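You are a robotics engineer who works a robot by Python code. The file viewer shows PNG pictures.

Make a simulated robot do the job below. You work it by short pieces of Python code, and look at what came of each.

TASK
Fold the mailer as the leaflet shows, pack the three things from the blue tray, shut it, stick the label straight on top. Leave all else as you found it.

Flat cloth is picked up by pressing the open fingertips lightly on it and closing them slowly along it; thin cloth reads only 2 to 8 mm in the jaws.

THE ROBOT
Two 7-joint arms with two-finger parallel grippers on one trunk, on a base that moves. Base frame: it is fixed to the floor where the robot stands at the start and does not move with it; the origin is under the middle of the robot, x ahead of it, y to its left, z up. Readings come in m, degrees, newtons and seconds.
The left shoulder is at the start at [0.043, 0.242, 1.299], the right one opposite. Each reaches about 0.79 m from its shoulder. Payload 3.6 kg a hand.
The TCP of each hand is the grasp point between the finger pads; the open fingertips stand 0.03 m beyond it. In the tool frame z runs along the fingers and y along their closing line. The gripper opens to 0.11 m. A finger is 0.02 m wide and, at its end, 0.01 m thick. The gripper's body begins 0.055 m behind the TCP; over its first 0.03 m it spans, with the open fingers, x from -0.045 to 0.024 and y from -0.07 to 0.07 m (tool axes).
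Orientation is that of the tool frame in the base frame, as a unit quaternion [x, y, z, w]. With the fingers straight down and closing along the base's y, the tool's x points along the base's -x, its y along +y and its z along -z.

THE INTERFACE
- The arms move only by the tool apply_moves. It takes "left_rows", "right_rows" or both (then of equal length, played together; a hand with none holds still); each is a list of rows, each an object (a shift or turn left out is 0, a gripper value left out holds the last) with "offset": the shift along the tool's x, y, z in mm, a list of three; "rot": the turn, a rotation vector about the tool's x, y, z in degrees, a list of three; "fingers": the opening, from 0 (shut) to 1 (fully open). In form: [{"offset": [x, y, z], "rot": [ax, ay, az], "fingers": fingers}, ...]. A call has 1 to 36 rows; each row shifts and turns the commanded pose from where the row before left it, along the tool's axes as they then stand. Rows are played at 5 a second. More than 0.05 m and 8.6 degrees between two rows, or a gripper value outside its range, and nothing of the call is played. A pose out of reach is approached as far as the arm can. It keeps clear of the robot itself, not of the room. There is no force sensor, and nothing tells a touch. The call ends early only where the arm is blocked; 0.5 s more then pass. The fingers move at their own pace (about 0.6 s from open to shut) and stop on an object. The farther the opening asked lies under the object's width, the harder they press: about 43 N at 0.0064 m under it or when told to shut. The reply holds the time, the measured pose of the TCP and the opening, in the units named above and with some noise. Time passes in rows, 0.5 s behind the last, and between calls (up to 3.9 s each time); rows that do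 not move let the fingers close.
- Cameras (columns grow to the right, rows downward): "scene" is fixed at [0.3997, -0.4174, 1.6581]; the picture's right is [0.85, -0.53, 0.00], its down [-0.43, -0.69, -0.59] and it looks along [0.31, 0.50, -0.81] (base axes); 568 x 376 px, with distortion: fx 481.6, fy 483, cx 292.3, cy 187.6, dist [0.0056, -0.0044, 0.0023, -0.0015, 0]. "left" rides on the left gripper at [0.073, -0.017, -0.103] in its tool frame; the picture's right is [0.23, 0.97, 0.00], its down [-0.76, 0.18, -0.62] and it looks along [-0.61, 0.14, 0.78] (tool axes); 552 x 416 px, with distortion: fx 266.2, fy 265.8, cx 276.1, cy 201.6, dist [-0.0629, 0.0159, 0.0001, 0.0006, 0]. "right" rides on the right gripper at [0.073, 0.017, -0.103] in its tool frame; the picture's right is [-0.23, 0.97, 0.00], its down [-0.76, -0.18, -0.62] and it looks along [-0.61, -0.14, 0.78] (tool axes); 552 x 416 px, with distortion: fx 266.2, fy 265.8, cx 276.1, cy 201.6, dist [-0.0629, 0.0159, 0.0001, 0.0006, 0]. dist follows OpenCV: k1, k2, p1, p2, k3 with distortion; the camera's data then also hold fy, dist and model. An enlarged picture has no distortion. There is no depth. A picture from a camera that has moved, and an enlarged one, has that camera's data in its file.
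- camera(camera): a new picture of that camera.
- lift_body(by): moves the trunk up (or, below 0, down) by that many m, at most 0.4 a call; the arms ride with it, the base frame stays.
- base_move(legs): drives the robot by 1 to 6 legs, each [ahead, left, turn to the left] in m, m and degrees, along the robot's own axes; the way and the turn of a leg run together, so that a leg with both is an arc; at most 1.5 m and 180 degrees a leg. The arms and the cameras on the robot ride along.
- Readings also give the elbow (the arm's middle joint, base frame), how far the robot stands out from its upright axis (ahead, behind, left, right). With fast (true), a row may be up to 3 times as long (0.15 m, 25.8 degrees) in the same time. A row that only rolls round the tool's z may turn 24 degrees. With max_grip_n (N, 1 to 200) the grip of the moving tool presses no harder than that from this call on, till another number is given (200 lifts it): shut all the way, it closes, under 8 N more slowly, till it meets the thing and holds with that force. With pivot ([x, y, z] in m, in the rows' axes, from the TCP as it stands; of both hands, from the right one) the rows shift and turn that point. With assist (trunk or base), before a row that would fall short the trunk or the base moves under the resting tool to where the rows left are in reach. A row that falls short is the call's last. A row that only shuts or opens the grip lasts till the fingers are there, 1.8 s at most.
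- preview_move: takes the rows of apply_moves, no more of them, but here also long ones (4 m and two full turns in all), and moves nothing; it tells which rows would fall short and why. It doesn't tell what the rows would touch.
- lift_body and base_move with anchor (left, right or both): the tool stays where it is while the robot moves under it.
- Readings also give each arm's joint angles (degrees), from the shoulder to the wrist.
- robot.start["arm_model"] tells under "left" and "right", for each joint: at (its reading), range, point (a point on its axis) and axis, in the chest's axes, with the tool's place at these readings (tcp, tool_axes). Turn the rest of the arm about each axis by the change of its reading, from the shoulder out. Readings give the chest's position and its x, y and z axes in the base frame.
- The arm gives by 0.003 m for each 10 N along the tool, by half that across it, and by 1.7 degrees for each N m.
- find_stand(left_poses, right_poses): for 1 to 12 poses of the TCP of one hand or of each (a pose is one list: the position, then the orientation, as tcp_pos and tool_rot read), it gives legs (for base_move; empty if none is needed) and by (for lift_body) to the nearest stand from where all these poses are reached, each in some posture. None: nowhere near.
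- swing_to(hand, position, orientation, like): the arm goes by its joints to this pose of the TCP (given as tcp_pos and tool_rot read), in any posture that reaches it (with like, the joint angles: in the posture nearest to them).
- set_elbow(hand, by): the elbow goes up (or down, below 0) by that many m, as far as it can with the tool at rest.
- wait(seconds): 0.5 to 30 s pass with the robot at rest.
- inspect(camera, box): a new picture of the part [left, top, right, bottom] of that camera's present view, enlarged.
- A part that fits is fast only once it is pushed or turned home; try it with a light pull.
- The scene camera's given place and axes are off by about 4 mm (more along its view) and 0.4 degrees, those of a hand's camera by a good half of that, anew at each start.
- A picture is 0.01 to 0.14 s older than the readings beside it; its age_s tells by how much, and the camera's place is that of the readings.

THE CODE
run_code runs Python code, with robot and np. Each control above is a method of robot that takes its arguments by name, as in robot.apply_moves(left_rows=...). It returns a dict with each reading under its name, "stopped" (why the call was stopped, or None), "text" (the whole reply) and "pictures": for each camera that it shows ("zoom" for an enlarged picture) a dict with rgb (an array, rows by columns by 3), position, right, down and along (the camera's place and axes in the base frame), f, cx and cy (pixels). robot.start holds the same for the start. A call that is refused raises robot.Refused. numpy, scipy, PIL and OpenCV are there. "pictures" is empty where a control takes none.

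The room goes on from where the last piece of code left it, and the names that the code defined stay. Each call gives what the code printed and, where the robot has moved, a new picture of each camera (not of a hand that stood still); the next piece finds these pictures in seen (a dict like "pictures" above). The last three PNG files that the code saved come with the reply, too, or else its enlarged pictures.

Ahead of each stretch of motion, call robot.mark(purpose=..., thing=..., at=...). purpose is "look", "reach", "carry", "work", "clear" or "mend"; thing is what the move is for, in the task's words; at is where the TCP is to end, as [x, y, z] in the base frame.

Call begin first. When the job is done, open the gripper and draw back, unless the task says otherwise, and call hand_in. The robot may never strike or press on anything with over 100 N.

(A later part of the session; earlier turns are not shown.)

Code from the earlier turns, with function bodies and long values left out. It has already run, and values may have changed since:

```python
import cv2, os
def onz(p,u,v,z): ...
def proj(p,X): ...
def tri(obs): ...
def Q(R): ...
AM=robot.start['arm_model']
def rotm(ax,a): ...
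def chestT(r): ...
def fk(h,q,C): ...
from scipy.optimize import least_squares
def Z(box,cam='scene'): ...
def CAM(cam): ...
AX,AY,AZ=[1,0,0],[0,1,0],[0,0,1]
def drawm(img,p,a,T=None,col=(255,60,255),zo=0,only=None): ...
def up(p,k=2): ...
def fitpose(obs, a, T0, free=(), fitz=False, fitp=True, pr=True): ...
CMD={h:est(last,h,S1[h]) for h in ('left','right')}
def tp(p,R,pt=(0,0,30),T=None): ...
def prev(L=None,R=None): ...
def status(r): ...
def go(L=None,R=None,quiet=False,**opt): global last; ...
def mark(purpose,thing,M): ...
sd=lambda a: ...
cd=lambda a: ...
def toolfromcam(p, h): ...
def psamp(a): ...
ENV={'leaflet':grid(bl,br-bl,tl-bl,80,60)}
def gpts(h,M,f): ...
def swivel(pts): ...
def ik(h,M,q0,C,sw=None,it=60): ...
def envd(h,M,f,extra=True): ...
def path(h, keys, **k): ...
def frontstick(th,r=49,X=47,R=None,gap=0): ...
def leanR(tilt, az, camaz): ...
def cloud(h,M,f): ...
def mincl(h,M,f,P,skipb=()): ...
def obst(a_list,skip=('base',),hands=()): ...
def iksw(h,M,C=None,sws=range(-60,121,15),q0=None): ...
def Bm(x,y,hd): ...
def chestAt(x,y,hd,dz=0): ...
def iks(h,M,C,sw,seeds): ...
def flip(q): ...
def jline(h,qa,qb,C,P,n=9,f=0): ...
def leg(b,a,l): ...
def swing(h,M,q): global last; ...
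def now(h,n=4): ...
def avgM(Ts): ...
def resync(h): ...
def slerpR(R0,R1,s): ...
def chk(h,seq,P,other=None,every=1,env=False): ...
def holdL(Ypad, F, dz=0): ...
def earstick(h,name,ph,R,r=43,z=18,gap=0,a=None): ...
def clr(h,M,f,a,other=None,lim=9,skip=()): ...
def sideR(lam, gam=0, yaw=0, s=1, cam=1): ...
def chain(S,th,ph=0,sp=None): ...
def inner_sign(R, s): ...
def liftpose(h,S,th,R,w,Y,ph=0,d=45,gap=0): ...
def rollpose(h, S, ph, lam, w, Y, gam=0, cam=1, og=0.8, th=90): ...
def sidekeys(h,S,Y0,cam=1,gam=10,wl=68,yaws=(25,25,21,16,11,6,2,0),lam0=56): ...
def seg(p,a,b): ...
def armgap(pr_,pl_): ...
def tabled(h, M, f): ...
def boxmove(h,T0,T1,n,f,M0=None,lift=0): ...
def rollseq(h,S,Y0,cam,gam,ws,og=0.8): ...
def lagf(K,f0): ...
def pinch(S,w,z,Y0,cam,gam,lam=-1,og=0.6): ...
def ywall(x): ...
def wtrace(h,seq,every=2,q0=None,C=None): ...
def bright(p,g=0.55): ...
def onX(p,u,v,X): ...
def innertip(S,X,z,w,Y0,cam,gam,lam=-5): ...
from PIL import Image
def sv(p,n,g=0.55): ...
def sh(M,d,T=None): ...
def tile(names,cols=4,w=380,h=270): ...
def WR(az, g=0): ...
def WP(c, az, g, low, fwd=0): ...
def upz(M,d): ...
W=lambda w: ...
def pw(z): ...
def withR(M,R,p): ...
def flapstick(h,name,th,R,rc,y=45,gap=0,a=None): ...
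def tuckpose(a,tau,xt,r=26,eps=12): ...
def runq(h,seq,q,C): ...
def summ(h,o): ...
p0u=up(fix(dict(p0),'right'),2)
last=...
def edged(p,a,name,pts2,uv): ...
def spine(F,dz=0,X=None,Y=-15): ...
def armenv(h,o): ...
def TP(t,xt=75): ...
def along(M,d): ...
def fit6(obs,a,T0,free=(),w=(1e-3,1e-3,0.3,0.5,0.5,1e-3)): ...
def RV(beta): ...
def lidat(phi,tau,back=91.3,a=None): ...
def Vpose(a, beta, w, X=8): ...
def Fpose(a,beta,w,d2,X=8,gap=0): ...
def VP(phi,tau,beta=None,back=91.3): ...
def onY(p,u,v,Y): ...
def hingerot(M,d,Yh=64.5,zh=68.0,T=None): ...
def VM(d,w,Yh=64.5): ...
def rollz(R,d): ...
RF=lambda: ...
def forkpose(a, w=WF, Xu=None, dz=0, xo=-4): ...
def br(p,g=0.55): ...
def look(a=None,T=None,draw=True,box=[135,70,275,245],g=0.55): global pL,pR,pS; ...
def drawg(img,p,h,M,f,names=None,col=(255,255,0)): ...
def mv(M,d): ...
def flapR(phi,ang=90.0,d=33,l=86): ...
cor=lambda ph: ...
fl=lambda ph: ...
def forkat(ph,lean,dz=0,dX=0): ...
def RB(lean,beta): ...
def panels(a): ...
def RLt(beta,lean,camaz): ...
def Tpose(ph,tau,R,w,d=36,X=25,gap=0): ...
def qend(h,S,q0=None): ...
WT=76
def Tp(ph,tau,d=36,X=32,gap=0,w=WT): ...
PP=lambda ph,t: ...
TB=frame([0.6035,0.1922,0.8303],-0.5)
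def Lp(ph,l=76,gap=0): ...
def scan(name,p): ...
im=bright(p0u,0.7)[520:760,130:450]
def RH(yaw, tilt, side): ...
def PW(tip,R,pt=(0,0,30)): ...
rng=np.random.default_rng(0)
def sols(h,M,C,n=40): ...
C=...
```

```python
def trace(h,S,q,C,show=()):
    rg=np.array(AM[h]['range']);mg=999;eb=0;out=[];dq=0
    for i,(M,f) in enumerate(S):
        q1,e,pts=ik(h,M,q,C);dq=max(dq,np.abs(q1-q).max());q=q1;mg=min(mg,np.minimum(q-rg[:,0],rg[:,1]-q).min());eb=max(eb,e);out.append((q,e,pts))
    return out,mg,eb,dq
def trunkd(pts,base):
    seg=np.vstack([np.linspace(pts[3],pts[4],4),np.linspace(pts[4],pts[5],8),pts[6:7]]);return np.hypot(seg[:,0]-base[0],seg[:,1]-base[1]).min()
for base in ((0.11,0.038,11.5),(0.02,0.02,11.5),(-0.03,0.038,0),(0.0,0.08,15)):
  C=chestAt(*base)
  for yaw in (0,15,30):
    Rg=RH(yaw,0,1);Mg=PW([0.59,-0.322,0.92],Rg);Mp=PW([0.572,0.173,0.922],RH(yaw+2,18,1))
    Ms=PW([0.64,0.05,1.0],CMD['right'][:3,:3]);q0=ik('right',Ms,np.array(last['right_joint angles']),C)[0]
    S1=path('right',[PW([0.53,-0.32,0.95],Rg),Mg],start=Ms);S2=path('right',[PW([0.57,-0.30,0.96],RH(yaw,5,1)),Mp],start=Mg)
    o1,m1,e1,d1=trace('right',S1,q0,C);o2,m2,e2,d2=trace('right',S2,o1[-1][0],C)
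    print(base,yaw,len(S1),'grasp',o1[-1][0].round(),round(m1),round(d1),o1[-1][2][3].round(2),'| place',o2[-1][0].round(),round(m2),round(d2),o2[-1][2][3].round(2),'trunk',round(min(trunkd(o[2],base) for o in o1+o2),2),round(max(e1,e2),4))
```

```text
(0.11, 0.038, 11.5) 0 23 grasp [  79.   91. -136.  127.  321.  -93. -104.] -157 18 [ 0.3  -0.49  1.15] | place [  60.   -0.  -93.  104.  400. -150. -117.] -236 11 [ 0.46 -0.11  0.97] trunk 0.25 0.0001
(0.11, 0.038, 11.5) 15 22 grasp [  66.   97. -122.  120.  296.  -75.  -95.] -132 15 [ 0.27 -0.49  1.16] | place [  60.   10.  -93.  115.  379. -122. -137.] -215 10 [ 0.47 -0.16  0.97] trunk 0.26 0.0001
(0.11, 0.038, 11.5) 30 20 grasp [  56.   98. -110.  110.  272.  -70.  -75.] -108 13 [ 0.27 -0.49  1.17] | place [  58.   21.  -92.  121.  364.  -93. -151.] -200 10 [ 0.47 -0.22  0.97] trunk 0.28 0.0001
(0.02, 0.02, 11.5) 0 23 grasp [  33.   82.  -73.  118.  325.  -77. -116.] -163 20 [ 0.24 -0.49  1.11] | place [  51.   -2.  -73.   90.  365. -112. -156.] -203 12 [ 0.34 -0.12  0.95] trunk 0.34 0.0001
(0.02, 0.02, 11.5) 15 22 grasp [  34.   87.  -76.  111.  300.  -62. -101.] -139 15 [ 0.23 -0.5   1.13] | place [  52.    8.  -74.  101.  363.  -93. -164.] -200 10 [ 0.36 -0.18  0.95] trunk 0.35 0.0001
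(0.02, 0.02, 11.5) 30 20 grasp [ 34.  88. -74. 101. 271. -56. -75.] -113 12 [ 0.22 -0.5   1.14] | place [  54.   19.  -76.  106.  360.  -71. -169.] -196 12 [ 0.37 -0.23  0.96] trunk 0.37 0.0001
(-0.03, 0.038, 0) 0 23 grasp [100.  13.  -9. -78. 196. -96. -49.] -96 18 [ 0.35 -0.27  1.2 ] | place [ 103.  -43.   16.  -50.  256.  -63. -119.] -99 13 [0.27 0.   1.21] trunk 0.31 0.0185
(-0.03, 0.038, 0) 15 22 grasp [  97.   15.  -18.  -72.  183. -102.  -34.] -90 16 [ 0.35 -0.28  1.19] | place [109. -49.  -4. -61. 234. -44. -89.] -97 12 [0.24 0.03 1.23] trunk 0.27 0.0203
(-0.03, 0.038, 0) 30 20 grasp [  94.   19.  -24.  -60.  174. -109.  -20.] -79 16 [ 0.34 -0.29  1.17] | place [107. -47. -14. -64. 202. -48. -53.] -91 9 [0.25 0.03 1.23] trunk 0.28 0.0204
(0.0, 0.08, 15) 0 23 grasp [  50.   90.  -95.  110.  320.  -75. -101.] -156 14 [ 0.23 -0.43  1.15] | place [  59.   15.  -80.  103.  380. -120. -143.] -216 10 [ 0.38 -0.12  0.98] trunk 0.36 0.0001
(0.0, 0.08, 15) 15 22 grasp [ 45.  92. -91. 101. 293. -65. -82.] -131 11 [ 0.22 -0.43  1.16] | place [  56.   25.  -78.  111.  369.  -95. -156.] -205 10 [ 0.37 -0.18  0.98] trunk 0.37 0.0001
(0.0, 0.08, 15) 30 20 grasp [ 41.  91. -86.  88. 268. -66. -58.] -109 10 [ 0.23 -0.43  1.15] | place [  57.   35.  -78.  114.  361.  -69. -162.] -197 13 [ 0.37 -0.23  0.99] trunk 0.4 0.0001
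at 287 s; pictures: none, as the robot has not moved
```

```python
for base in ((0.0,0.06,8),(-0.04,0.08,10)):
  C=chestAt(*base);print('BASE',base,fk('right',last['right_joint angles'],C)[1][1].round(3),fk('left',last['left_joint angles'],C)[1][1].round(3))
  for yaw in (0,12):
    Rg=RH(yaw,0,1);Mg=PW([0.59,-0.322,0.92],Rg);Mp=PW([0.572,0.173,0.922],RH(yaw+2,18,1))
    S2=path('right',[PW([0.57,-0.30,0.96],RH(yaw,5,1)),Mp],start=Mg)
    q=ik('right',Mg,np.array([60,67,-90,107,-35,-65,-120.]),C)[0];s0=swivel(fk('right',q,C)[1])
    for ds in (-15,0,15,30,45):
        for sg in (1,):
            q1,e,pts=ik('right',Mg,q,C,sw=s0+ds*sg,it=200)
            o2,m2,e2,d2=trace('right',S2,q1,C)
            print(' yaw',yaw,'sw',round(s0+ds),q1.round(),pts[3].round(2),'| place',o2[-1][0].round(),round(m2),o2[-1][2][3].round(2))
```

```text
BASE (0.0, 0.06, 8) [ 0.107 -0.169  1.171] [0.041 0.31  1.171]
 yaw 0 sw -132 [ 102.   74. -147.  109.  -30.  -81. -100.] [ 0.25 -0.45  1.15] | place [  85.    1. -109.   92.   45. -117. -119.] -3 [ 0.4  -0.11  1.09]
 yaw 0 sw -117 [  55.   80.  -92.  109.  -39.  -68. -113.] [ 0.2  -0.46  1.11] | place [  61.    3.  -83.   92.   17. -112. -147.] 13 [ 0.35 -0.12  0.98]
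 yaw 0 sw -102 [   5.   74.  -34.  109.  -46.  -55. -125.] [ 0.16 -0.46  1.07] | place [  40.   -4.  -59.   92.  -11.  -96. -176.] -8 [ 0.27 -0.1   0.91]
 yaw 0 sw -87 [  -8.   64.  -13.  109.  -51.  -42. -138.] [ 0.13 -0.44  1.02] | place [  37.   -6.  -55.   92.  -16.  -92. -181.] -15 [ 0.25 -0.09  0.91]
 yaw 0 sw -72 [ -10.   52.   -1.  109.  -52.  -29. -154.] [ 0.1  -0.42  0.98] | place [  35.   -8.  -53.   92.  -19.  -89. -184.] -19 [ 0.24 -0.08  0.9 ]
 yaw 12 sw -136 [ 109.   76. -156.  104.  -51.  -71.  -90.] [ 0.24 -0.45  1.16] | place [  92.    6. -117.  100.   35. -101. -120.] -16 [ 0.41 -0.14  1.12]
 yaw 12 sw -121 [ 57.  83. -94. 104. -61. -57. -99.] [ 0.2  -0.47  1.12] | place [  64.   12.  -86.  100.   13.  -96. -152.] 14 [ 0.36 -0.17  0.99]
 yaw 12 sw -106 [  -2.   77.  -26.  104.  -72.  -42. -106.] [ 0.16 -0.47  1.08] | place [  39.    4.  -58.  100.   -8.  -81. -185.] -15 [ 0.27 -0.14  0.91]
 yaw 12 sw -91 [ -12.   66.   -7.  104.  -83.  -28. -111.] [ 0.12 -0.45  1.04] | place [  38.    3.  -57.  100.   -9.  -81. -186.] -16 [ 0.27 -0.14  0.9 ]
 yaw 12 sw -76 [ -13.   54.    3.  104. -100.  -14. -110.] [ 0.1  -0.43  0.99] | place [   7.  -38.  -16.  100. -228.   39.  -96.] -64 [0.1  0.03 0.93]
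BASE (-0.04, 0.08, 10) [ 0.074 -0.145  1.171] [-0.008  0.331  1.171]
 yaw 0 sw -132 [ 102.   74. -145.  101.  -33.  -75.  -97.] [ 0.23 -0.42  1.15] | place [  89.    6. -112.   92.   43. -109. -120.] -1 [ 0.38 -0.1   1.11]
 yaw 0 sw -117 [  57.   80.  -91.  101.  -42.  -62. -109.] [ 0.19 -0.43  1.11] | place [  65.    9.  -83.   92.   18. -106. -148.] 19 [ 0.33 -0.12  1.  ]
 yaw 0 sw -102 [  10.   75.  -36.  101.  -49.  -50. -121.] [ 0.15 -0.43  1.07] | place [  44.    2.  -57.   92.   -7.  -93. -176.] -7 [ 0.26 -0.1   0.92]
 yaw 0 sw -87 [  -3.   64.  -13.  101.  -55.  -37. -133.] [ 0.12 -0.42  1.03] | place [  41.   -1.  -53.   92.  -11.  -89. -181.] -13 [ 0.25 -0.09  0.91]
 yaw 0 sw -72 [  -6.   53.   -1.  101.  -56.  -25. -149.] [ 0.1  -0.39  0.98] | place [  39.   -2.  -51.   92.  -14.  -88. -183.] -16 [ 0.24 -0.08  0.91]
 yaw 12 sw -136 [ 106.   76. -151.   95.  -54.  -66.  -84.] [ 0.22 -0.42  1.16] | place [  95.   12. -120.   99.   31.  -93. -121.] -8 [ 0.39 -0.13  1.13]
 yaw 12 sw -121 [ 58.  82. -94.  95. -66. -53. -92.] [ 0.18 -0.44  1.12] | place [  67.   18.  -86.   99.   13.  -90. -152.] 20 [ 0.34 -0.17  1.01]
 yaw 12 sw -106 [  6.  77. -32.  95. -78. -40. -97.] [ 0.15 -0.44  1.08] | place [  43.   10.  -57.   99.   -4.  -78. -182.] -12 [ 0.27 -0.14  0.92]
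 yaw 12 sw -91 [ -6.  67. -10.  95. -93. -26. -99.] [ 0.12 -0.43  1.04] | place [  42.    9.  -55.   99.   -5.  -77. -185.] -14 [ 0.26 -0.14  0.92]
 yaw 12 sw -76 [  -7.   56.    2.   95. -119.  -14.  -89.] [ 0.1 -0.4  1. ] | place [  17.  -27.  -16.   99. -226.   47.  -89.] -62 [0.12 0.01 0.9 ]
at 287 s; pictures: none, as the robot has not moved
```

```python
def Bm2(b): return Bm(*b)
B0=last['robot x, y, heading'];qR0=np.array(last['right_joint angles']);C0=chestT(last)
Mup=sh(CMD['right'],[25,8,75]);qup=ik('right',Mup,qR0,C0)[0];print(qup.round())
for base in ((0.02,0.03,2),(0.0,0.04,4),(0.02,0.02,8)):
  C=chestAt(*base)
  for side,yaw in ((1,8),(-1,-3)):
    Rg=RH(yaw,0,side);Mg=PW([0.59,-0.322,0.92],Rg);Mq=along(Mg,-75);Mp=PW([0.572,0.173,0.922],RH(yaw+2,18,side))
    q=ik('right',Mq,np.array([55,67,-90,107,-35,-65,-120. if side==1 else 60]),C)[0]
    J=[(fk('right',qup+(q-qup)*s,C)[0],0) for s in np.linspace(0,1,21)[1:]]
    o1,m1,e1,d1=trace('right',J+path('right',[Mg],start=Mq),qup,C)
    S2=path('right',[PW([0.57,-0.30,0.96],RH(yaw,5,side)),Mp],start=Mg);o2,m2,e2,d2=trace('right',S2,o1[-1][0],C)
    print(base,side,'pre',q.round(),'grasp',o1[-1][0].round(),round(m1),o1[-1][2][3].round(2),'| place',o2[-1][0].round(),round(m2),o2[-1][2][3].round(2))
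    if base[2]==4:
        for M,f in J[::2]: print('     ',(M[:3,3]+0.03*M[:3,2]).round(3),M[:3,2].round(2),envd('right',M,0))
```

```text
[ 85.  24. -72.  70. 130. -85. -18.]
(0.02, 0.03, 2) 1 pre [  50.   83.  -94.  119.  -53.  -67. -111.] grasp [  82.   72. -121.  109.  -44.  -66. -109.] 23 [ 0.22 -0.49  1.12] | place [  75.   -4. -100.   89.   26. -103. -138.] 14 [ 0.38 -0.15  1.04]
(0.02, 0.03, 2) -1 pre [ 47.  77. -91. 125. -34. -83.  59.] grasp [  69.   70. -106.  113.  -28.  -77.   60.] 19 [ 0.22 -0.49  1.1 ] | place [  67.  -11.  -91.   79.   23. -114.   39.] 12 [ 0.35 -0.11  1.01]
(0.0, 0.04, 4) 1 pre [  51.   85.  -94.  116.  -53.  -66. -108.] grasp [  82.   74. -120.  106.  -46.  -64. -106.] 24 [ 0.21 -0.48  1.12] | place [  77.    0. -100.   90.   26. -101. -137.] 16 [ 0.37 -0.15  1.05]
      [0.597 0.014 0.924] [-0.01  0.54 -0.84] {'leaflet': 183, 'tray': 75, 'lwall': 608, 'items': 63, 'disp': 133}
      [ 0.622 -0.069  0.869] [ 0.17  0.31 -0.93] {'leaflet': 151, 'tray': 55, 'lwall': 681, 'items': 9, 'disp': 59}
      [ 0.639 -0.154  0.834] [ 0.34  0.08 -0.94] {'leaflet': 126, 'tray': 27, 'lwall': 722, 'items': -3, 'disp': 18}
      [ 0.648 -0.232  0.82 ] [ 0.49 -0.13 -0.86] {'leaflet': 115, 'tray': 14, 'lwall': 747, 'items': 25, 'disp': 2}
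      [ 0.649 -0.296  0.822] [ 0.62 -0.28 -0.73] {'leaflet': 113, 'tray': 22, 'lwall': 775, 'items': 39, 'disp': -14}
      [ 0.642 -0.343  0.836] [ 0.74 -0.36 -0.56] {'leaflet': 120, 'tray': 47, 'lwall': 816, 'items': 68, 'disp': -6}
      [ 0.629 -0.369  0.857] [ 0.85 -0.36 -0.38] {'leaflet': 138, 'tray': 80, 'lwall': 840, 'items': 101, 'disp': 9}
      [ 0.607 -0.377  0.879] [ 0.93 -0.29 -0.22] {'leaflet': 166, 'tray': 100, 'lwall': 857, 'items': 122, 'disp': 15}
      [ 0.578 -0.368  0.898] [ 0.98 -0.15 -0.1 ] {'leaflet': 202, 'tray': 131, 'lwall': 888, 'items': 151, 'disp': 8}
      [ 0.539 -0.347  0.914] [ 1.    0.04 -0.02] {'leaflet': 243, 'tray': 148, 'lwall': 889, 'items': 168, 'disp': 33}
(0.0, 0.04, 4) -1 pre [ 48.  79. -91. 122. -34. -81.  61.] grasp [  69.   71. -105.  110.  -29.  -74.   62.] 22 [ 0.21 -0.47  1.1 ] | place [  68.   -7.  -91.   81.   24. -113.   39.] 16 [ 0.35 -0.11  1.01]
      [0.591 0.018 0.925] [-0.03  0.54 -0.84] {'leaflet': 187, 'tray': 74, 'lwall': 604, 'items': 62, 'disp': 137}
      [ 0.606 -0.055  0.868] [ 0.12  0.33 -0.94] {'leaflet': 168, 'tray': 39, 'lwall': 668, 'items': 9, 'disp': 78}
      [ 0.616 -0.129  0.83 ] [ 0.26  0.12 -0.96] {'leaflet': 150, 'tray': 23, 'lwall': 707, 'items': -2, 'disp': 29}
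      [ 0.621 -0.198  0.809] [ 0.39 -0.08 -0.92] {'leaflet': 144, 'tray': -7, 'lwall': 733, 'items': -1, 'disp': 24}
      [ 0.62  -0.257  0.804] [ 0.53 -0.24 -0.82] {'leaflet': 144, 'tray': 11, 'lwall': 753, 'items': 12, 'disp': -9}
      [ 0.614 -0.303  0.812] [ 0.65 -0.34 -0.68] {'leaflet': 148, 'tray': 27, 'lwall': 776, 'items': 48, 'disp': -13}
      [ 0.603 -0.332  0.829] [ 0.77 -0.38 -0.51] {'leaflet': 159, 'tray': 60, 'lwall': 802, 'items': 81, 'disp': -2}
      [ 0.587 -0.346  0.852] [ 0.87 -0.35 -0.35] {'leaflet': 180, 'tray': 90, 'lwall': 828, 'items': 109, 'disp': 34}
      [ 0.564 -0.344  0.878] [ 0.94 -0.27 -0.19] {'leaflet': 210, 'tray': 119, 'lwall': 853, 'items': 135, 'disp': 32}
      [ 0.533 -0.329  0.906] [ 0.99 -0.13 -0.06] {'leaflet': 247, 'tray': 131, 'lwall': 875, 'items': 152, 'disp': 37}
(0.02, 0.02, 8) 1 pre [  45.   89.  -95.  122.  -50.  -77. -106.] grasp [  79.   80. -121.  113.  -44.  -71. -108.] 22 [ 0.24 -0.5   1.13] | place [  74.    1.  -98.   93.   27. -109. -135.] 10 [ 0.4  -0.15  1.03]
(0.02, 0.02, 8) -1 pre [ 42.  82. -92. 128. -32. -92.  65.] grasp [  68.   76. -109.  117.  -26.  -84.   65.] 16 [ 0.25 -0.49  1.11] | place [  68.   -6.  -91.   83.   29. -121.   45.] 10 [ 0.38 -0.11  1.01]
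at 287 s; pictures: none, as the robot has not moved
```

```python
B1=(0.005,0.045,4.0);C1=chestAt(*B1);G=Bm(*B0)@np.linalg.inv(Bm(*B1))  # new-stand pose -> same arm pose at the old stand
YAW=6
Rg=RH(YAW,0,1);Mg=PW([0.59,-0.322,0.92],Rg);Mq=along(Mg,-75)
qq=ik('right',Mq,np.array([55,67,-90,107,-35,-65,-120.]),C1)[0]
Rs=lambda s: fk('right',qup+(qq-qup)*s,C1)[0][:3,:3]
resync('right');resync('left')
Mm=PW([0.575,-0.045,0.975],Rs(0.22))
KR1=[(sh(CMD['right'],[3,7,12]),0,1),(sh(CMD['right'],[14,10,42]),0,1),(G@Mm,0,5)]
SR1=path('right',KR1)
o1,m1,e1,d1=trace('right',SR1,qR0,C0);print('R1',len(SR1),o1[-1][0].round(),round(m1),round(d1),e1)
KR2=[PW([0.565,-0.15,0.975],Rs(0.42)),PW([0.545,-0.25,0.965],Rs(0.62)),PW([0.525,-0.305,0.945],Rs(0.82)),PW([0.515,-0.33,0.925],Rg)]
SR2=path('right',KR2,start=Mm,w=8.2)
o2,m2,e2,d2=trace('right',SR2+path('right',[Mg],start=SR2[-1][0]),o1[-1][0],C1);print('R2',len(SR2),o2[-1][0].round(),round(m2),round(d2),e2)
for (M,f),(q,e,pts) in list(zip(SR2,o2))[::2]: print((M[:3,3]+0.03*M[:3,2]).round(3),M[:3,2].round(2),q.round(),pts[3].round(2),{k:v for k,v in envd('right',M,W(30)).items() if k in('disp','leaflet','tray')},gpts('right',M,W(30))[:,1].min().round(3))
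Mp=PW([0.572,0.173,0.922],RH(YAW+2,18,1));S3=path('right',[PW([0.57,-0.30,0.96],RH(YAW,5,1)),Mp],start=Mg)
o3,m3,e3,d3=trace('right',S3,o2[-1][0],C1);print('place',o3[-1][0].round(),round(m3),o3[-1][2][3].round(2))
RPIN=RLt(0,35,0);RPIN=RLt(5,35,-12)
MLw=tp([-75,25,135],RPIN)
KL1=[(sh(CMD['left'],[0,0,14]),W(WT),1),(sh(CMD['left'],[-8,2,44]),W(WT),1),(G@MLw,0,6)]
SL1=path('left',KL1);oL,mL,eL,dL=trace('left',SL1,np.array(last['left_joint angles']),C0);print('L1',len(SL1),oL[-1][0].round(),round(mL),eL)
MLp=tp([0,35,67],RPIN,(-10,10,30));oL2,mL2,eL2,_=trace('left',path('left',[MLp],start=MLw),oL[-1][0],C1);print('pin',oL2[-1][0].round(),round(mL2),eL2,oL2[-1][2][3].round(2))
wtrace('left',SL1,every=3)
ac=lidat(-2,89,90.3);Pb=np.vstack(list(psamp(ac).values()))
chk('left',SL1,Pb);chk('right',SR1,Pb,env=True)
print('hands',min(mincl('left',MLp,0,gpts('right',Mp,0))[0],999),np.linalg.norm(gpts('right',Mp,0)[:,None]-np.vstack([np.linspace(oL2[-1][2][3],oL2[-1][2][4],5),np.linspace(oL2[-1][2][4],oL2[-1][2][5],10)])[None],axis=2).min())
prev(SL1,SR1)
```

```text
R1 8 [ 97.  36. -84.  99. 106. -96. -11.] 36 6 1.4798144218818584e-05
R2 23 [ 105.   66. -152.  107.  -34.  -79.  -96.] -12 9 5.0076039073936814e-05
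[ 0.574 -0.063  0.975] [ 0.31  0.07 -0.95] [ 98.  37. -86. 102. 105. -99. -12.] [ 0.37 -0.34  1.17] {'leaflet': 233, 'tray': 115, 'disp': 185} -0.182
[ 0.571 -0.098  0.975] [ 0.41 -0.07 -0.91] [ 100.   39.  -90.  108.  100. -106.  -15.] [ 0.37 -0.35  1.17] {'leaflet': 237, 'tray': 114, 'disp': 150} -0.196
[ 0.567 -0.133  0.975] [ 0.51 -0.19 -0.84] [ 100.   42.  -94.  115.   93. -111.  -18.] [ 0.36 -0.36  1.17] {'leaflet': 242, 'tray': 114, 'disp': 117} -0.208
[ 0.562 -0.168  0.975] [ 0.6  -0.29 -0.74] [ 100.   46.  -98.  121.   86. -116.  -24.] [ 0.35 -0.38  1.17] {'leaflet': 246, 'tray': 117, 'disp': 90} -0.217
[ 0.556 -0.204  0.972] [ 0.68 -0.35 -0.64] [  99.   51. -102.  127.   76. -120.  -32.] [ 0.33 -0.4   1.16] {'leaflet': 251, 'tray': 112, 'disp': 66} -0.234
[ 0.548 -0.237  0.967] [ 0.76 -0.38 -0.52] [  97.   57. -108.  131.   62. -120.  -43.] [ 0.31 -0.42  1.16] {'leaflet': 255, 'tray': 106, 'disp': 55} -0.26
[ 0.542 -0.261  0.962] [ 0.84 -0.37 -0.4 ] [  96.   62. -115.  134.   45. -117.  -54.] [ 0.28 -0.44  1.15] {'leaflet': 258, 'tray': 106, 'disp': 43} -0.289
[ 0.534 -0.282  0.956] [ 0.9  -0.34 -0.29] [  97.   66. -124.  135.   28. -111.  -66.] [ 0.26 -0.46  1.15] {'leaflet': 261, 'tray': 113, 'disp': 41} -0.313
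[ 0.528 -0.298  0.949] [ 0.94 -0.26 -0.19] [  99.   70. -134.  133.   10. -104.  -78.] [ 0.24 -0.47  1.15] {'leaflet': 264, 'tray': 119, 'disp': 44} -0.332
[ 0.523 -0.311  0.941] [ 0.98 -0.16 -0.11] [ 102.   74. -143.  130.   -9.  -96.  -87.] [ 0.22 -0.48  1.15] {'leaflet': 266, 'tray': 125, 'disp': 48} -0.35
[ 0.518 -0.322  0.933] [ 1.   -0.04 -0.04] [ 105.   77. -152.  125.  -26.  -88.  -95.] [ 0.2  -0.48  1.15] {'leaflet': 266, 'tray': 133, 'disp': 54} -0.37
[ 0.515 -0.33   0.925] [ 0.99  0.1  -0.  ] [ 110.   79. -159.  119.  -43.  -80. -101.] [ 0.19 -0.49  1.16] {'leaflet': 264, 'tray': 141, 'disp': 57} -0.394
place [  89.   -4. -113.   90.   40. -105. -122.] -12 [ 0.39 -0.12  1.1 ]
L1 9 [  79.   26.  -47.   54.  124. -111.  129.] 20 4.5071232733480636e-05
pin [ 76.  15. -49.  46. 113. -99. 123.] 38 2.062697661286898e-05 [0.35 0.37 1.07]
0 [ 58.  29. -53. 107. 104. -95. 148.] wall w/e/g [308. 108. 304.] elb [0.33 0.46 1.  ]  
3 [ 64.  33. -51. 104. 114. -99. 151.] wall w/e/g [270.  88. 268.] elb [0.34 0.48 1.03]  
6 [  70.   33.  -48.   85.  122. -104.  143.] wall w/e/g [190.  83. 191.] elb [0.35 0.49 1.06]  
8 [  79.   26.  -47.   54.  124. -111.  129.] wall w/e/g [114. 108. 117.] elb [0.38 0.46 1.09]  
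left 0:15.1tip+/z54 1:24.0tip+/z84 2:41.0tip+/z104 3:47.9tip+/z112 4:53.3tip+/z117 5:57.1tip+/z122 6:59.3tip+/z125 7:59.4tip+/z127 8:79.2tip+/z128
right 0:8.4tip+/z59/e71 1:26.9tip+/z89/e94 2:40.0tip+/z104/e101 3:51.6tip+/z117/e104 4:60.2tip+/z127/e108 5:71.6tip+/z134/e112 6:80.7tip+/z139/e116 7:93.2tip+/z141/e115
hands 53.8 0.11861927215862104
left_rows 9 max step 53.0 1.9
right_rows 9 max step 32.1 7.8
every row is in reach
at 287 s; pictures: scene
```

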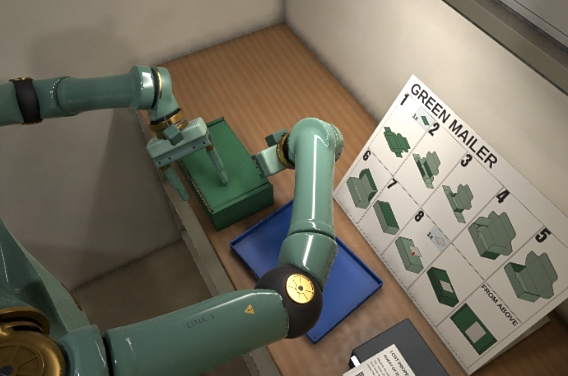

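```python
KL1=[(sh(CMD['left'],[0,0,14]),W(WT),1),(sh(CMD['left'],[-8,2,44]),W(WT),1),(G@MLw,0,8)]
SL1=path('left',KL1)
KR1=[(sh(CMD['right'],[3,7,12]),0,1),(sh(CMD['right'],[14,10,42]),0,1),(G@Mm,W(34),8)]
SR1=path('right',KR1)
mark('clear','mailer',SR1[-1][0])
r=go(SL1,SR1)
zS=Z([150,105,290,240]);sv(zS,'a.png',0.55)
```

```text
left tip [-143.5   94.4  136.7] aim [-147.9   95.1  135. ] drot [-0.3  0.  -0.2] w 0.0 elbow [0.3835, 0.4607, 1.0919] q [79.2, 26.4, -47.4, 54.6, 124.5, -111.3, 129.7]
right tip [167.1  88.1 145.1] aim [168.6  84.8 144.7] drot [-0.1 -0.1  0.2] w 0.034 elbow [0.5288, -0.2816, 1.1621] q [96.9, 35.2, -84.5, 98.2, 106.6, -96.1, -11.5]
t 289.2 stopped None chest [0.164, 0.0489, 1.1742] out [0.697, 0.31, 0.435, 0.464]
at 289 s; pictures: scene, right, left, a.png
```

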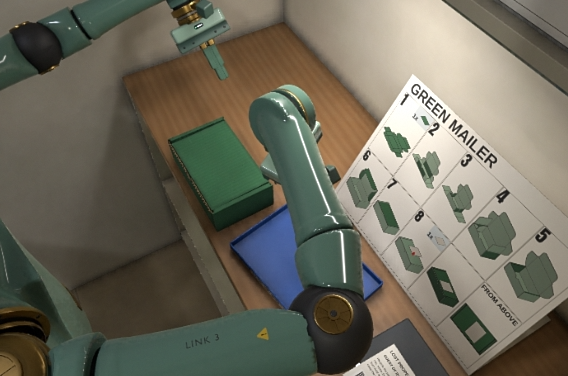

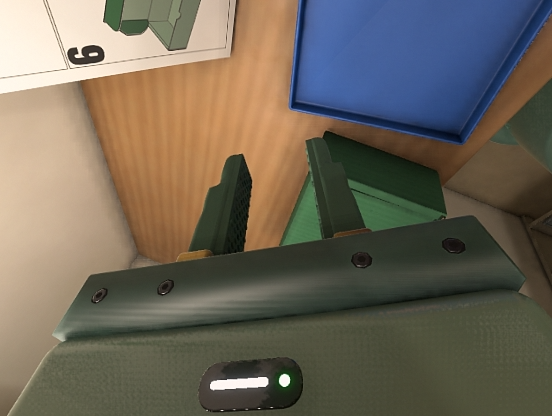

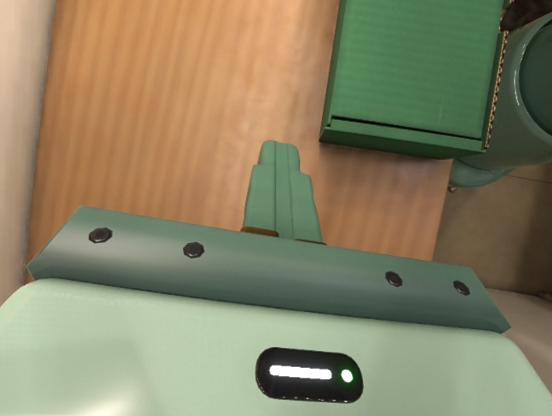

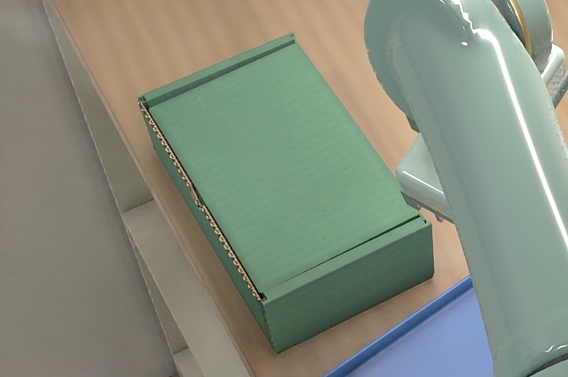

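```python
ac={**lidat(-2,88,90.3),'dR':88.,'dL':88.}
obs=[(zS,261,299,'front',105,-65.5,0),(zS,141,100,'front',-105,-65.5,0),(zS,277,353,'base',108.5,-65,-1),(zS,433,276,'base',108.5,65,-1),(zS,431,222,'oR',67,65,-1.15),(zS,293,33,'oL',-67,65,-1.15),(zS,138,97,'oL',-67,-65,-1.15),(zS,263,303,'oR',67,-65,-1.15)]
TS,_=fitpose(obs,ac,TB,free=('front',))
zBox=zS
d=rotm(AZ,np.radians(-B0[2]))@np.array([B1[0]-B0[0],B1[1]-B0[1],0]);th=B1[2]-B0[2];v=rotm(AZ,np.radians(-th/2))@d
print(v,th)
mark('reach','label',Mm)
last=robot.base_move(legs=[[float(v[0]),float(v[1]),float(th)]])
print(last['robot x, y, heading'],last['stopped'])
resync('left');resync('right');status(last)
zS=Z([150,105,290,240]);Image.fromarray(drawm(bright(zS,0.55).copy(),zS,ac,T=TS,zo=-1.15,only=['lid','front','oR','oL','sR','sL'])).resize((1136,754)).save('a.png')
```

```text
d [ 0.55  1.48 -0.09  0.  ] C [0.604  0.1937 0.8303] ang -0.59 {'front': np.float64(89.5)} res [ 0.6  0.5 -0.3  0.  -0.7  1.1  0.6  0.2 -0.   0.1 -0.2 -1.3 -0.2 -0.9
  0.2 -0.2]
[-0.1031  0.0214  0.    ] -7.5
[0.0025, 0.0455, 3.7] None
left tip [-70.9  26.8 136.4] aim [-71.9  27.5 135.4] drot [ 0.1 -0.1 -0. ] w 0.0 elbow [0.3346, 0.4288, 1.0903] q [79.1, 26.5, -47.4, 55.0, 124.1, -111.0, 129.9]
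right tip [236.1 -21.7 144.6] aim [235.5 -21.9 144.6] drot [-0. -0. -0.] w 0.034 elbow [0.3769, -0.3293, 1.1627] q [96.9, 35.2, -84.5, 98.2, 106.7, -96.1, -11.4]
t 290.9 stopped None chest [0.0629, 0.0485, 1.1738] out [0.697, 0.306, 0.436, 0.464]
at 291 s; pictures: scene, right, left, a.png
```

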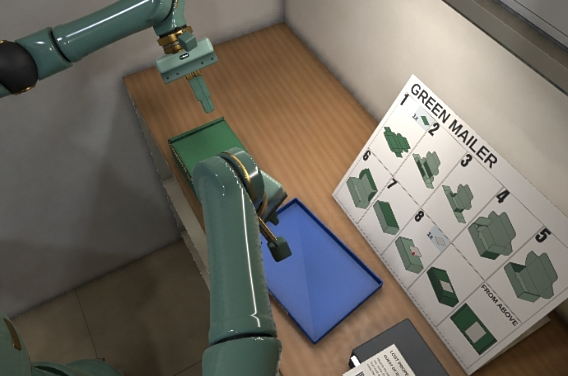

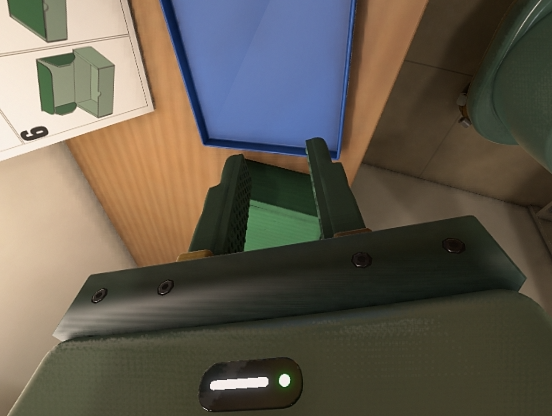

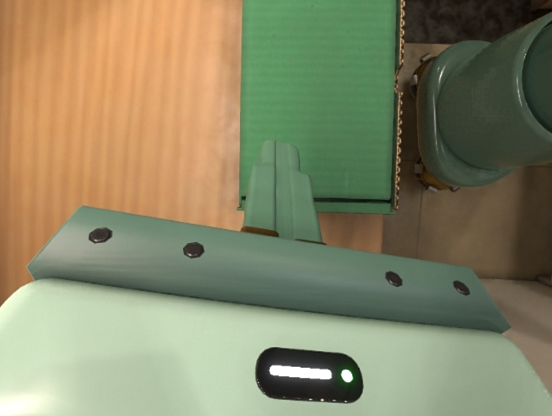

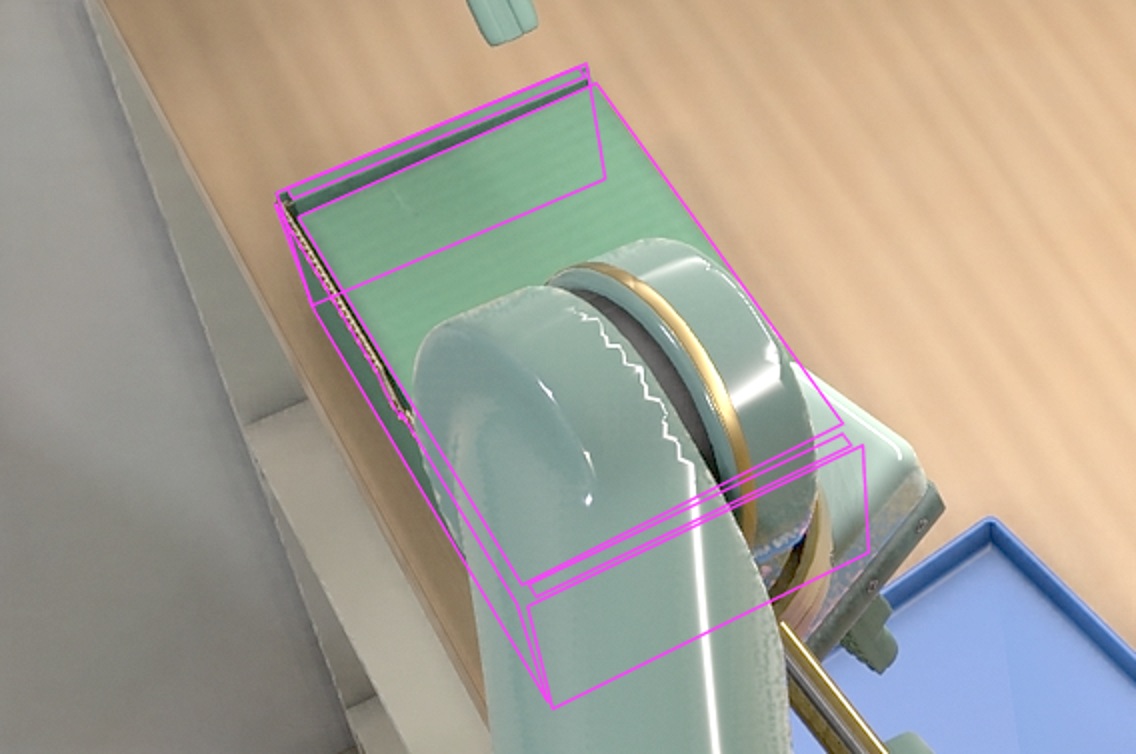

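```python
def campred(h,M,p0,E0):
    D=M@np.linalg.inv(E0);q=dict(p0);q['position']=D[:3,:3]@p0['position']+D[:3,3]
    for k in ('right','down','along'): q[k]=D[:3,:3]@np.array(p0[k])
    return q
pR0=CAM('right');E0=toolfromcam(pR0,'right')
LC=np.array([[0.572,-0.287,0.92],[0.569,-0.356,0.92],[0.665,-0.291,0.92]])
C1=chestT(last);qR=np.array(last['right_joint angles'])
SR2=path('right',KR2,w=8.2)
o2,m2,e2,d2=trace('right',SR2,qR,C1)
for i,(M,f) in enumerate(SR2):
    p=campred('right',M,pR0,E0);print(i,(M[:3,3]+0.03*M[:3,2]).round(3),p['position'].round(2),proj(p,LC).round().tolist(),((LC-p['position'])@p['along']).round(2),o2[i][0].round())
prev(None,SR2+path('right',[Mg],start=SR2[-1][0]))
```

```text
0 [ 0.577 -0.061  0.975] [ 0.55 -0.15  1.1 ] [[6047.0, -22024.0], [-137435928.0, 527643178.0], [-1216.0, -12468.0]] [ 0.04 -0.01  0.05] [ 98.  36. -86. 101. 105. -99. -12.]
1 [ 0.575 -0.079  0.975] [ 0.55 -0.15  1.11] [[818.0, -1355.0], [128507.0, -363455.0], [209.0, -1320.0]] [0.07 0.03 0.08] [  99.   38.  -88.  104.  103. -103.  -14.]
2 [ 0.573 -0.097  0.975] [ 0.54 -0.16  1.11] [[518.0, -356.0], [3127.0, -6210.0], [288.0, -427.0]] [0.1  0.06 0.11] [ 100.   39.  -90.  108.  100. -106.  -15.]
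3 [ 0.57  -0.115  0.975] [ 0.53 -0.16  1.12] [[464.0, -159.0], [827.0, -821.0], [306.0, -225.0]] [0.12 0.09 0.14] [ 100.   41.  -92.  111.   97. -109.  -16.]
4 [ 0.568 -0.133  0.975] [ 0.53 -0.17  1.12] [[440.0, -68.0], [579.0, -274.0], [314.0, -133.0]] [0.15 0.12 0.16] [ 101.   42.  -94.  115.   93. -112.  -18.]
5 [ 0.565 -0.15   0.975] [ 0.52 -0.18  1.12] [[422.0, -8.0], [516.0, -122.0], [317.0, -73.0]] [0.17 0.14 0.18] [ 101.   44.  -96.  119.   89. -114.  -19.]
6 [ 0.562 -0.168  0.975] [ 0.51 -0.18  1.12] [[403.0, 40.0], [482.0, -39.0], [313.0, -30.0]] [0.18 0.17 0.2 ] [ 101.   46.  -98.  122.   86. -117.  -23.]
7 [ 0.559 -0.186  0.973] [ 0.51 -0.19  1.12] [[382.0, 77.0], [456.0, 17.0], [306.0, 4.0]] [0.2  0.19 0.22] [ 100.   48. -100.  125.   82. -119.  -27.]
8 [ 0.555 -0.204  0.972] [ 0.5  -0.19  1.11] [[361.0, 105.0], [433.0, 58.0], [296.0, 30.0]] [0.21 0.2  0.23] [  99.   51. -103.  127.   76. -120.  -31.]
9 [ 0.552 -0.221  0.97 ] [ 0.49 -0.2   1.11] [[340.0, 127.0], [411.0, 90.0], [284.0, 49.0]] [0.21 0.21 0.24] [  99.   54. -105.  130.   70. -121.  -36.]
10 [ 0.548 -0.237  0.967] [ 0.48 -0.2   1.1 ] [[320.0, 142.0], [392.0, 115.0], [273.0, 62.0]] [0.21 0.22 0.24] [  98.   57. -108.  132.   62. -120.  -42.]
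11 [ 0.545 -0.25   0.965] [ 0.47 -0.21  1.09] [[301.0, 151.0], [374.0, 133.0], [263.0, 71.0]] [0.21 0.23 0.24] [  97.   59. -111.  134.   54. -119.  -48.]
12 [ 0.542 -0.261  0.962] [ 0.46 -0.21  1.08] [[284.0, 156.0], [358.0, 147.0], [255.0, 75.0]] [0.21 0.23 0.24] [  97.   62. -115.  135.   46. -118.  -54.]
13 [ 0.538 -0.272  0.959] [ 0.45 -0.21  1.07] [[268.0, 155.0], [343.0, 156.0], [247.0, 76.0]] [0.2  0.23 0.24] [  97.   64. -120.  135.   37. -115.  -60.]
14 [ 0.534 -0.282  0.956] [ 0.45 -0.21  1.06] [[254.0, 151.0], [329.0, 162.0], [241.0, 74.0]] [0.2  0.23 0.24] [  97.   66. -124.  135.   28. -112.  -66.]
15 [ 0.531 -0.29   0.952] [ 0.44 -0.22  1.05] [[243.0, 143.0], [317.0, 166.0], [238.0, 70.0]] [0.19 0.23 0.24] [  98.   68. -129.  135.   19. -109.  -71.]
16 [ 0.528 -0.298  0.949] [ 0.43 -0.22  1.03] [[234.0, 133.0], [307.0, 167.0], [237.0, 66.0]] [0.19 0.22 0.24] [  99.   70. -134.  134.   10. -105.  -77.]
17 [ 0.525 -0.305  0.945] [ 0.42 -0.23  1.02] [[230.0, 121.0], [298.0, 167.0], [238.0, 62.0]] [0.18 0.22 0.24] [ 101.   72. -139.  133.    1. -101.  -82.]
18 [ 0.523 -0.311  0.941] [ 0.41 -0.23  1.  ] [[228.0, 109.0], [291.0, 167.0], [241.0, 59.0]] [0.18 0.22 0.24] [ 102.   74. -144.  131.   -8.  -97.  -87.]
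19 [ 0.52  -0.317  0.937] [ 0.4  -0.24  0.99] [[231.0, 96.0], [286.0, 166.0], [246.0, 58.0]] [0.18 0.22 0.24] [ 104.   75. -149.  128.  -17.  -93.  -91.]
20 [ 0.518 -0.322  0.933] [ 0.39 -0.25  0.97] [[237.0, 85.0], [282.0, 165.0], [252.0, 58.0]] [0.18 0.21 0.25] [ 106.   77. -153.  125.  -26.  -89.  -95.]
21 [ 0.517 -0.326  0.929] [ 0.38 -0.26  0.96] [[246.0, 76.0], [280.0, 164.0], [259.0, 60.0]] [0.18 0.21 0.25] [ 109.   78. -157.  122.  -35.  -85.  -98.]
22 [ 0.515 -0.33   0.925] [ 0.37 -0.27  0.94] [[258.0, 71.0], [280.0, 163.0], [266.0, 64.0]] [0.18 0.21 0.26] [ 111.   79. -161.  119.  -43.  -81. -101.]
right_rows 26 max step 25.2 8.1
every row is in reach
at 291 s; pictures: scene
```

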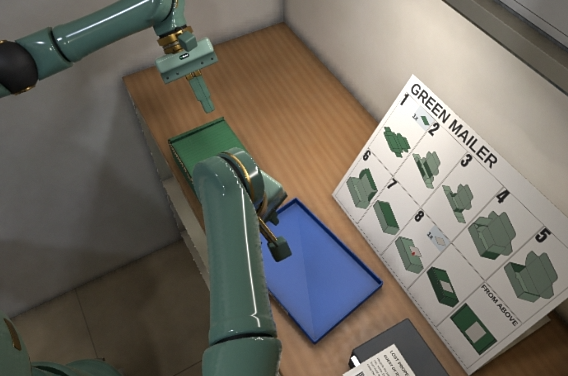

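```python
zD=Z([335,330,415,376]);zD0=Z([330,305,450,376])
mark('reach','label',Mg)
r=go(None,SR2[:11])
pR=up(CAM('right'),2);sv(pR,'a.png',0.75)
zR=Z([230,0,480,190],'right');sv(zR,'b.png',0.8)
sv(zD,'c.png',0.9)
```

```text
left tip [-70.9  26.6 136.7] aim [-71.9  27.5 135.4] drot [ 0.1 -0.1 -0. ] w 0.0 elbow [0.3346, 0.4288, 1.0903] q [79.1, 26.5, -47.4, 55.0, 124.1, -111.0, 129.9]
right tip [429.7 -49.8 135.7] aim [429.4 -51.3 137. ] drot [-0.2 -0.1  0.3] w 0.034 elbow [0.3064, -0.4262, 1.156] q [96.8, 56.9, -107.3, 131.6, 61.2, -119.4, -43.3]
t 293.5 stopped None chest [0.0627, 0.0484, 1.1739] out [0.697, 0.306, 0.436, 0.556]
at 293 s; pictures: scene, right, a.png, b.png, c.png
```

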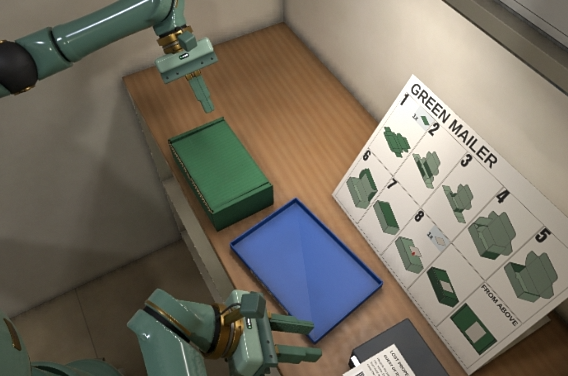

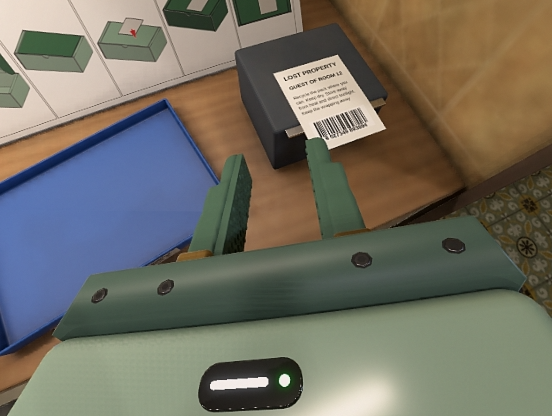

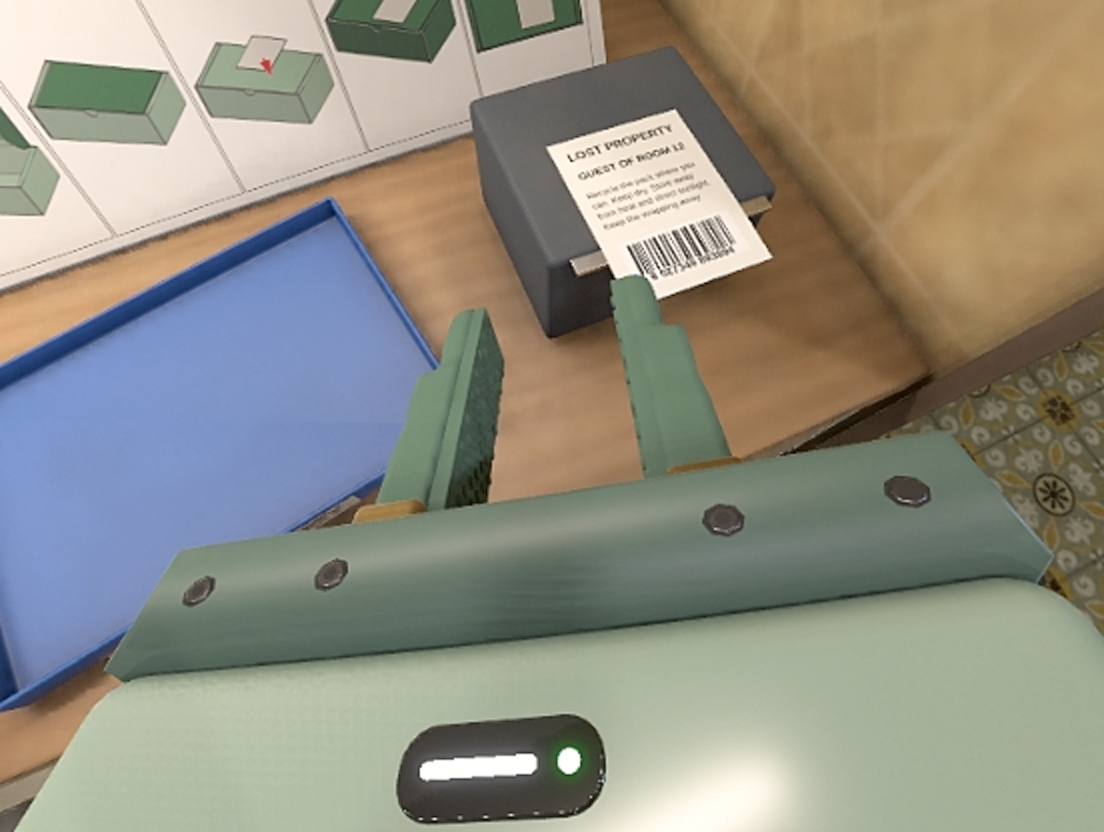

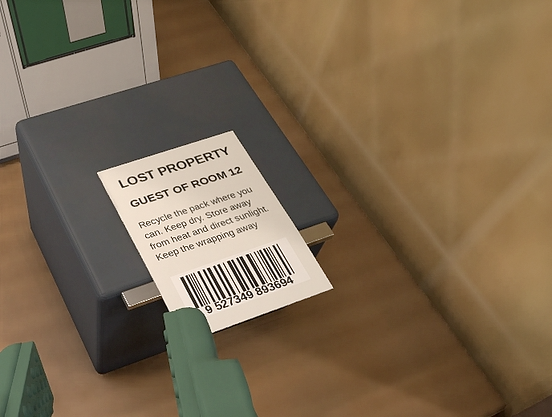

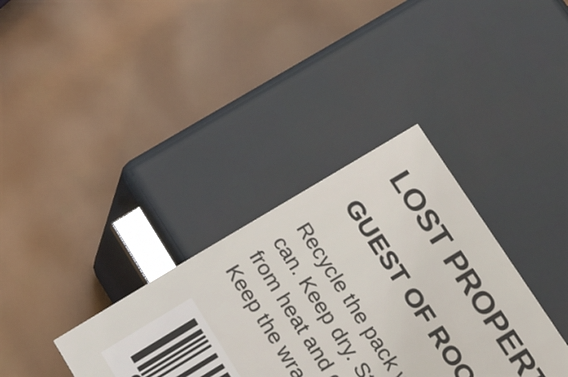

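```python
def labT(x):
    T=np.eye(4);T[:3,:3]=rotm(AZ,np.radians(x[3]))@rotm(AY,np.radians(x[4]))@rotm(AX,np.radians(x[5]));T[:3,3]=x[:3];return T
def labfit(obs,x0,size=None,w=(0.3,0.3)):
    def res(x):
        T=labT(x);L,Wd=(x[6],x[7]) if size is None else size;o=[]
        for p,u,v,sx,sy in obs:
            X=T[:3,:3]@np.array([sx*L/2,sy*Wd/2,0])/1000+T[:3,3];d=(X-p['position'])@np.array(p['along']);o+=list((proj(p,X)[0]-[u,v])/p['f']*d*1000)
        return o+[w[0]*(x[4]-x0[4]),w[1]*(x[5]-x0[5]),1e-3*(x[6]-93),1e-3*(x[7]-69)]
    s=least_squares(res,x0,x_scale=[1e-3]*3+[1]*5);print(s.x.round(4),'res',s.fun.round(1));return s.x
obsL=[(zR,96.5,171,1,1),(zR,232.5,130,1,-1),(zR,333,288.5,-1,-1),(zD,416.5,124.5,1,1),(zD,53,341.5,-1,1)]
xl=labfit(obsL,np.array([0.618,-0.322,0.92,-3,0,0,93,69]),w=(3,3))
for n,o in [('far-left',[(zR,96.5,171),(zD,416.5,124.5)]),('strip front-left',[(zR,127,304),(zD,111,224)]),('strip rear-left',[(zR,121,291),(zD,139,207)]),('disp bottom',[(zR,100,373),(zD,93,267)])]:
    X,e=tri(o);print(n,X.round(4),np.round(np.array(e)*1000,1))
z=xl[2]
print('disp bottom on table',onz(zR,100,373,0.8303).round(4),onz(zD,93,267,0.8303).round(4))
print('strip',[onz(zR,u,v,z).round(4) for u,v in ((121,291),(127,304),(326,222),(333,233))])
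print('corners R',[onz(zR,u,v,z).round(4) for u,v in ((96.5,171),(232.5,130),(333,288.5),(212,332),(170,312))])
print('corners S',[onz(zD,u,v,z).round(4) for u,v in ((416.5,124.5),(53,341.5),(568,356))])
print('wall/table',[onz(pR,u,v,0.8303).round(3) for u,v in ((930,375),(800,195),(770,455))])
```

```text
[ 0.6185 -0.3209  0.9056 -4.2795 -0.0314  0.0832 94.7527 71.7744] res [-1.8 -0.4  0.2 -0.3 -0.7 -0.9  0.1  2.4 -1.2  0.  -0.1  0.2  0.   0. ]
far-left [ 0.6676 -0.2884  0.9073] [2. 2.]
strip front-left [ 0.5982 -0.2698  0.9071] [1.5 1.5]
strip rear-left [ 0.6052 -0.2702  0.907 ] [1.8 1.8]
disp bottom [ 0.6068 -0.2621  0.8364] [1.8 1.8]
disp bottom on table [ 0.6078 -0.2641  0.8303] [ 0.6099 -0.2601  0.8303]
strip [array([ 0.6043, -0.2714,  0.9056]), array([ 0.5976, -0.2708,  0.9056]), array([ 0.598 , -0.3699,  0.9056]), array([ 0.5916, -0.3693,  0.9056])]
corners R [array([ 0.6673, -0.2901,  0.9056]), array([ 0.6628, -0.3597,  0.9056]), array([ 0.5673, -0.353 ,  0.9056]), array([ 0.5709, -0.2962,  0.9056]), array([ 0.5866, -0.2852,  0.9056])]
corners S [array([ 0.6698, -0.2867,  0.9056]), array([ 0.5749, -0.2821,  0.9056]), array([ 0.666 , -0.3422,  0.9056])]
wall/table [array([ 0.494, -0.451,  0.83 ]), array([ 0.633, -0.457,  0.83 ]), array([ 0.496, -0.34 ,  0.83 ])]
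at 293 s; pictures: none, as the robot has not moved
```

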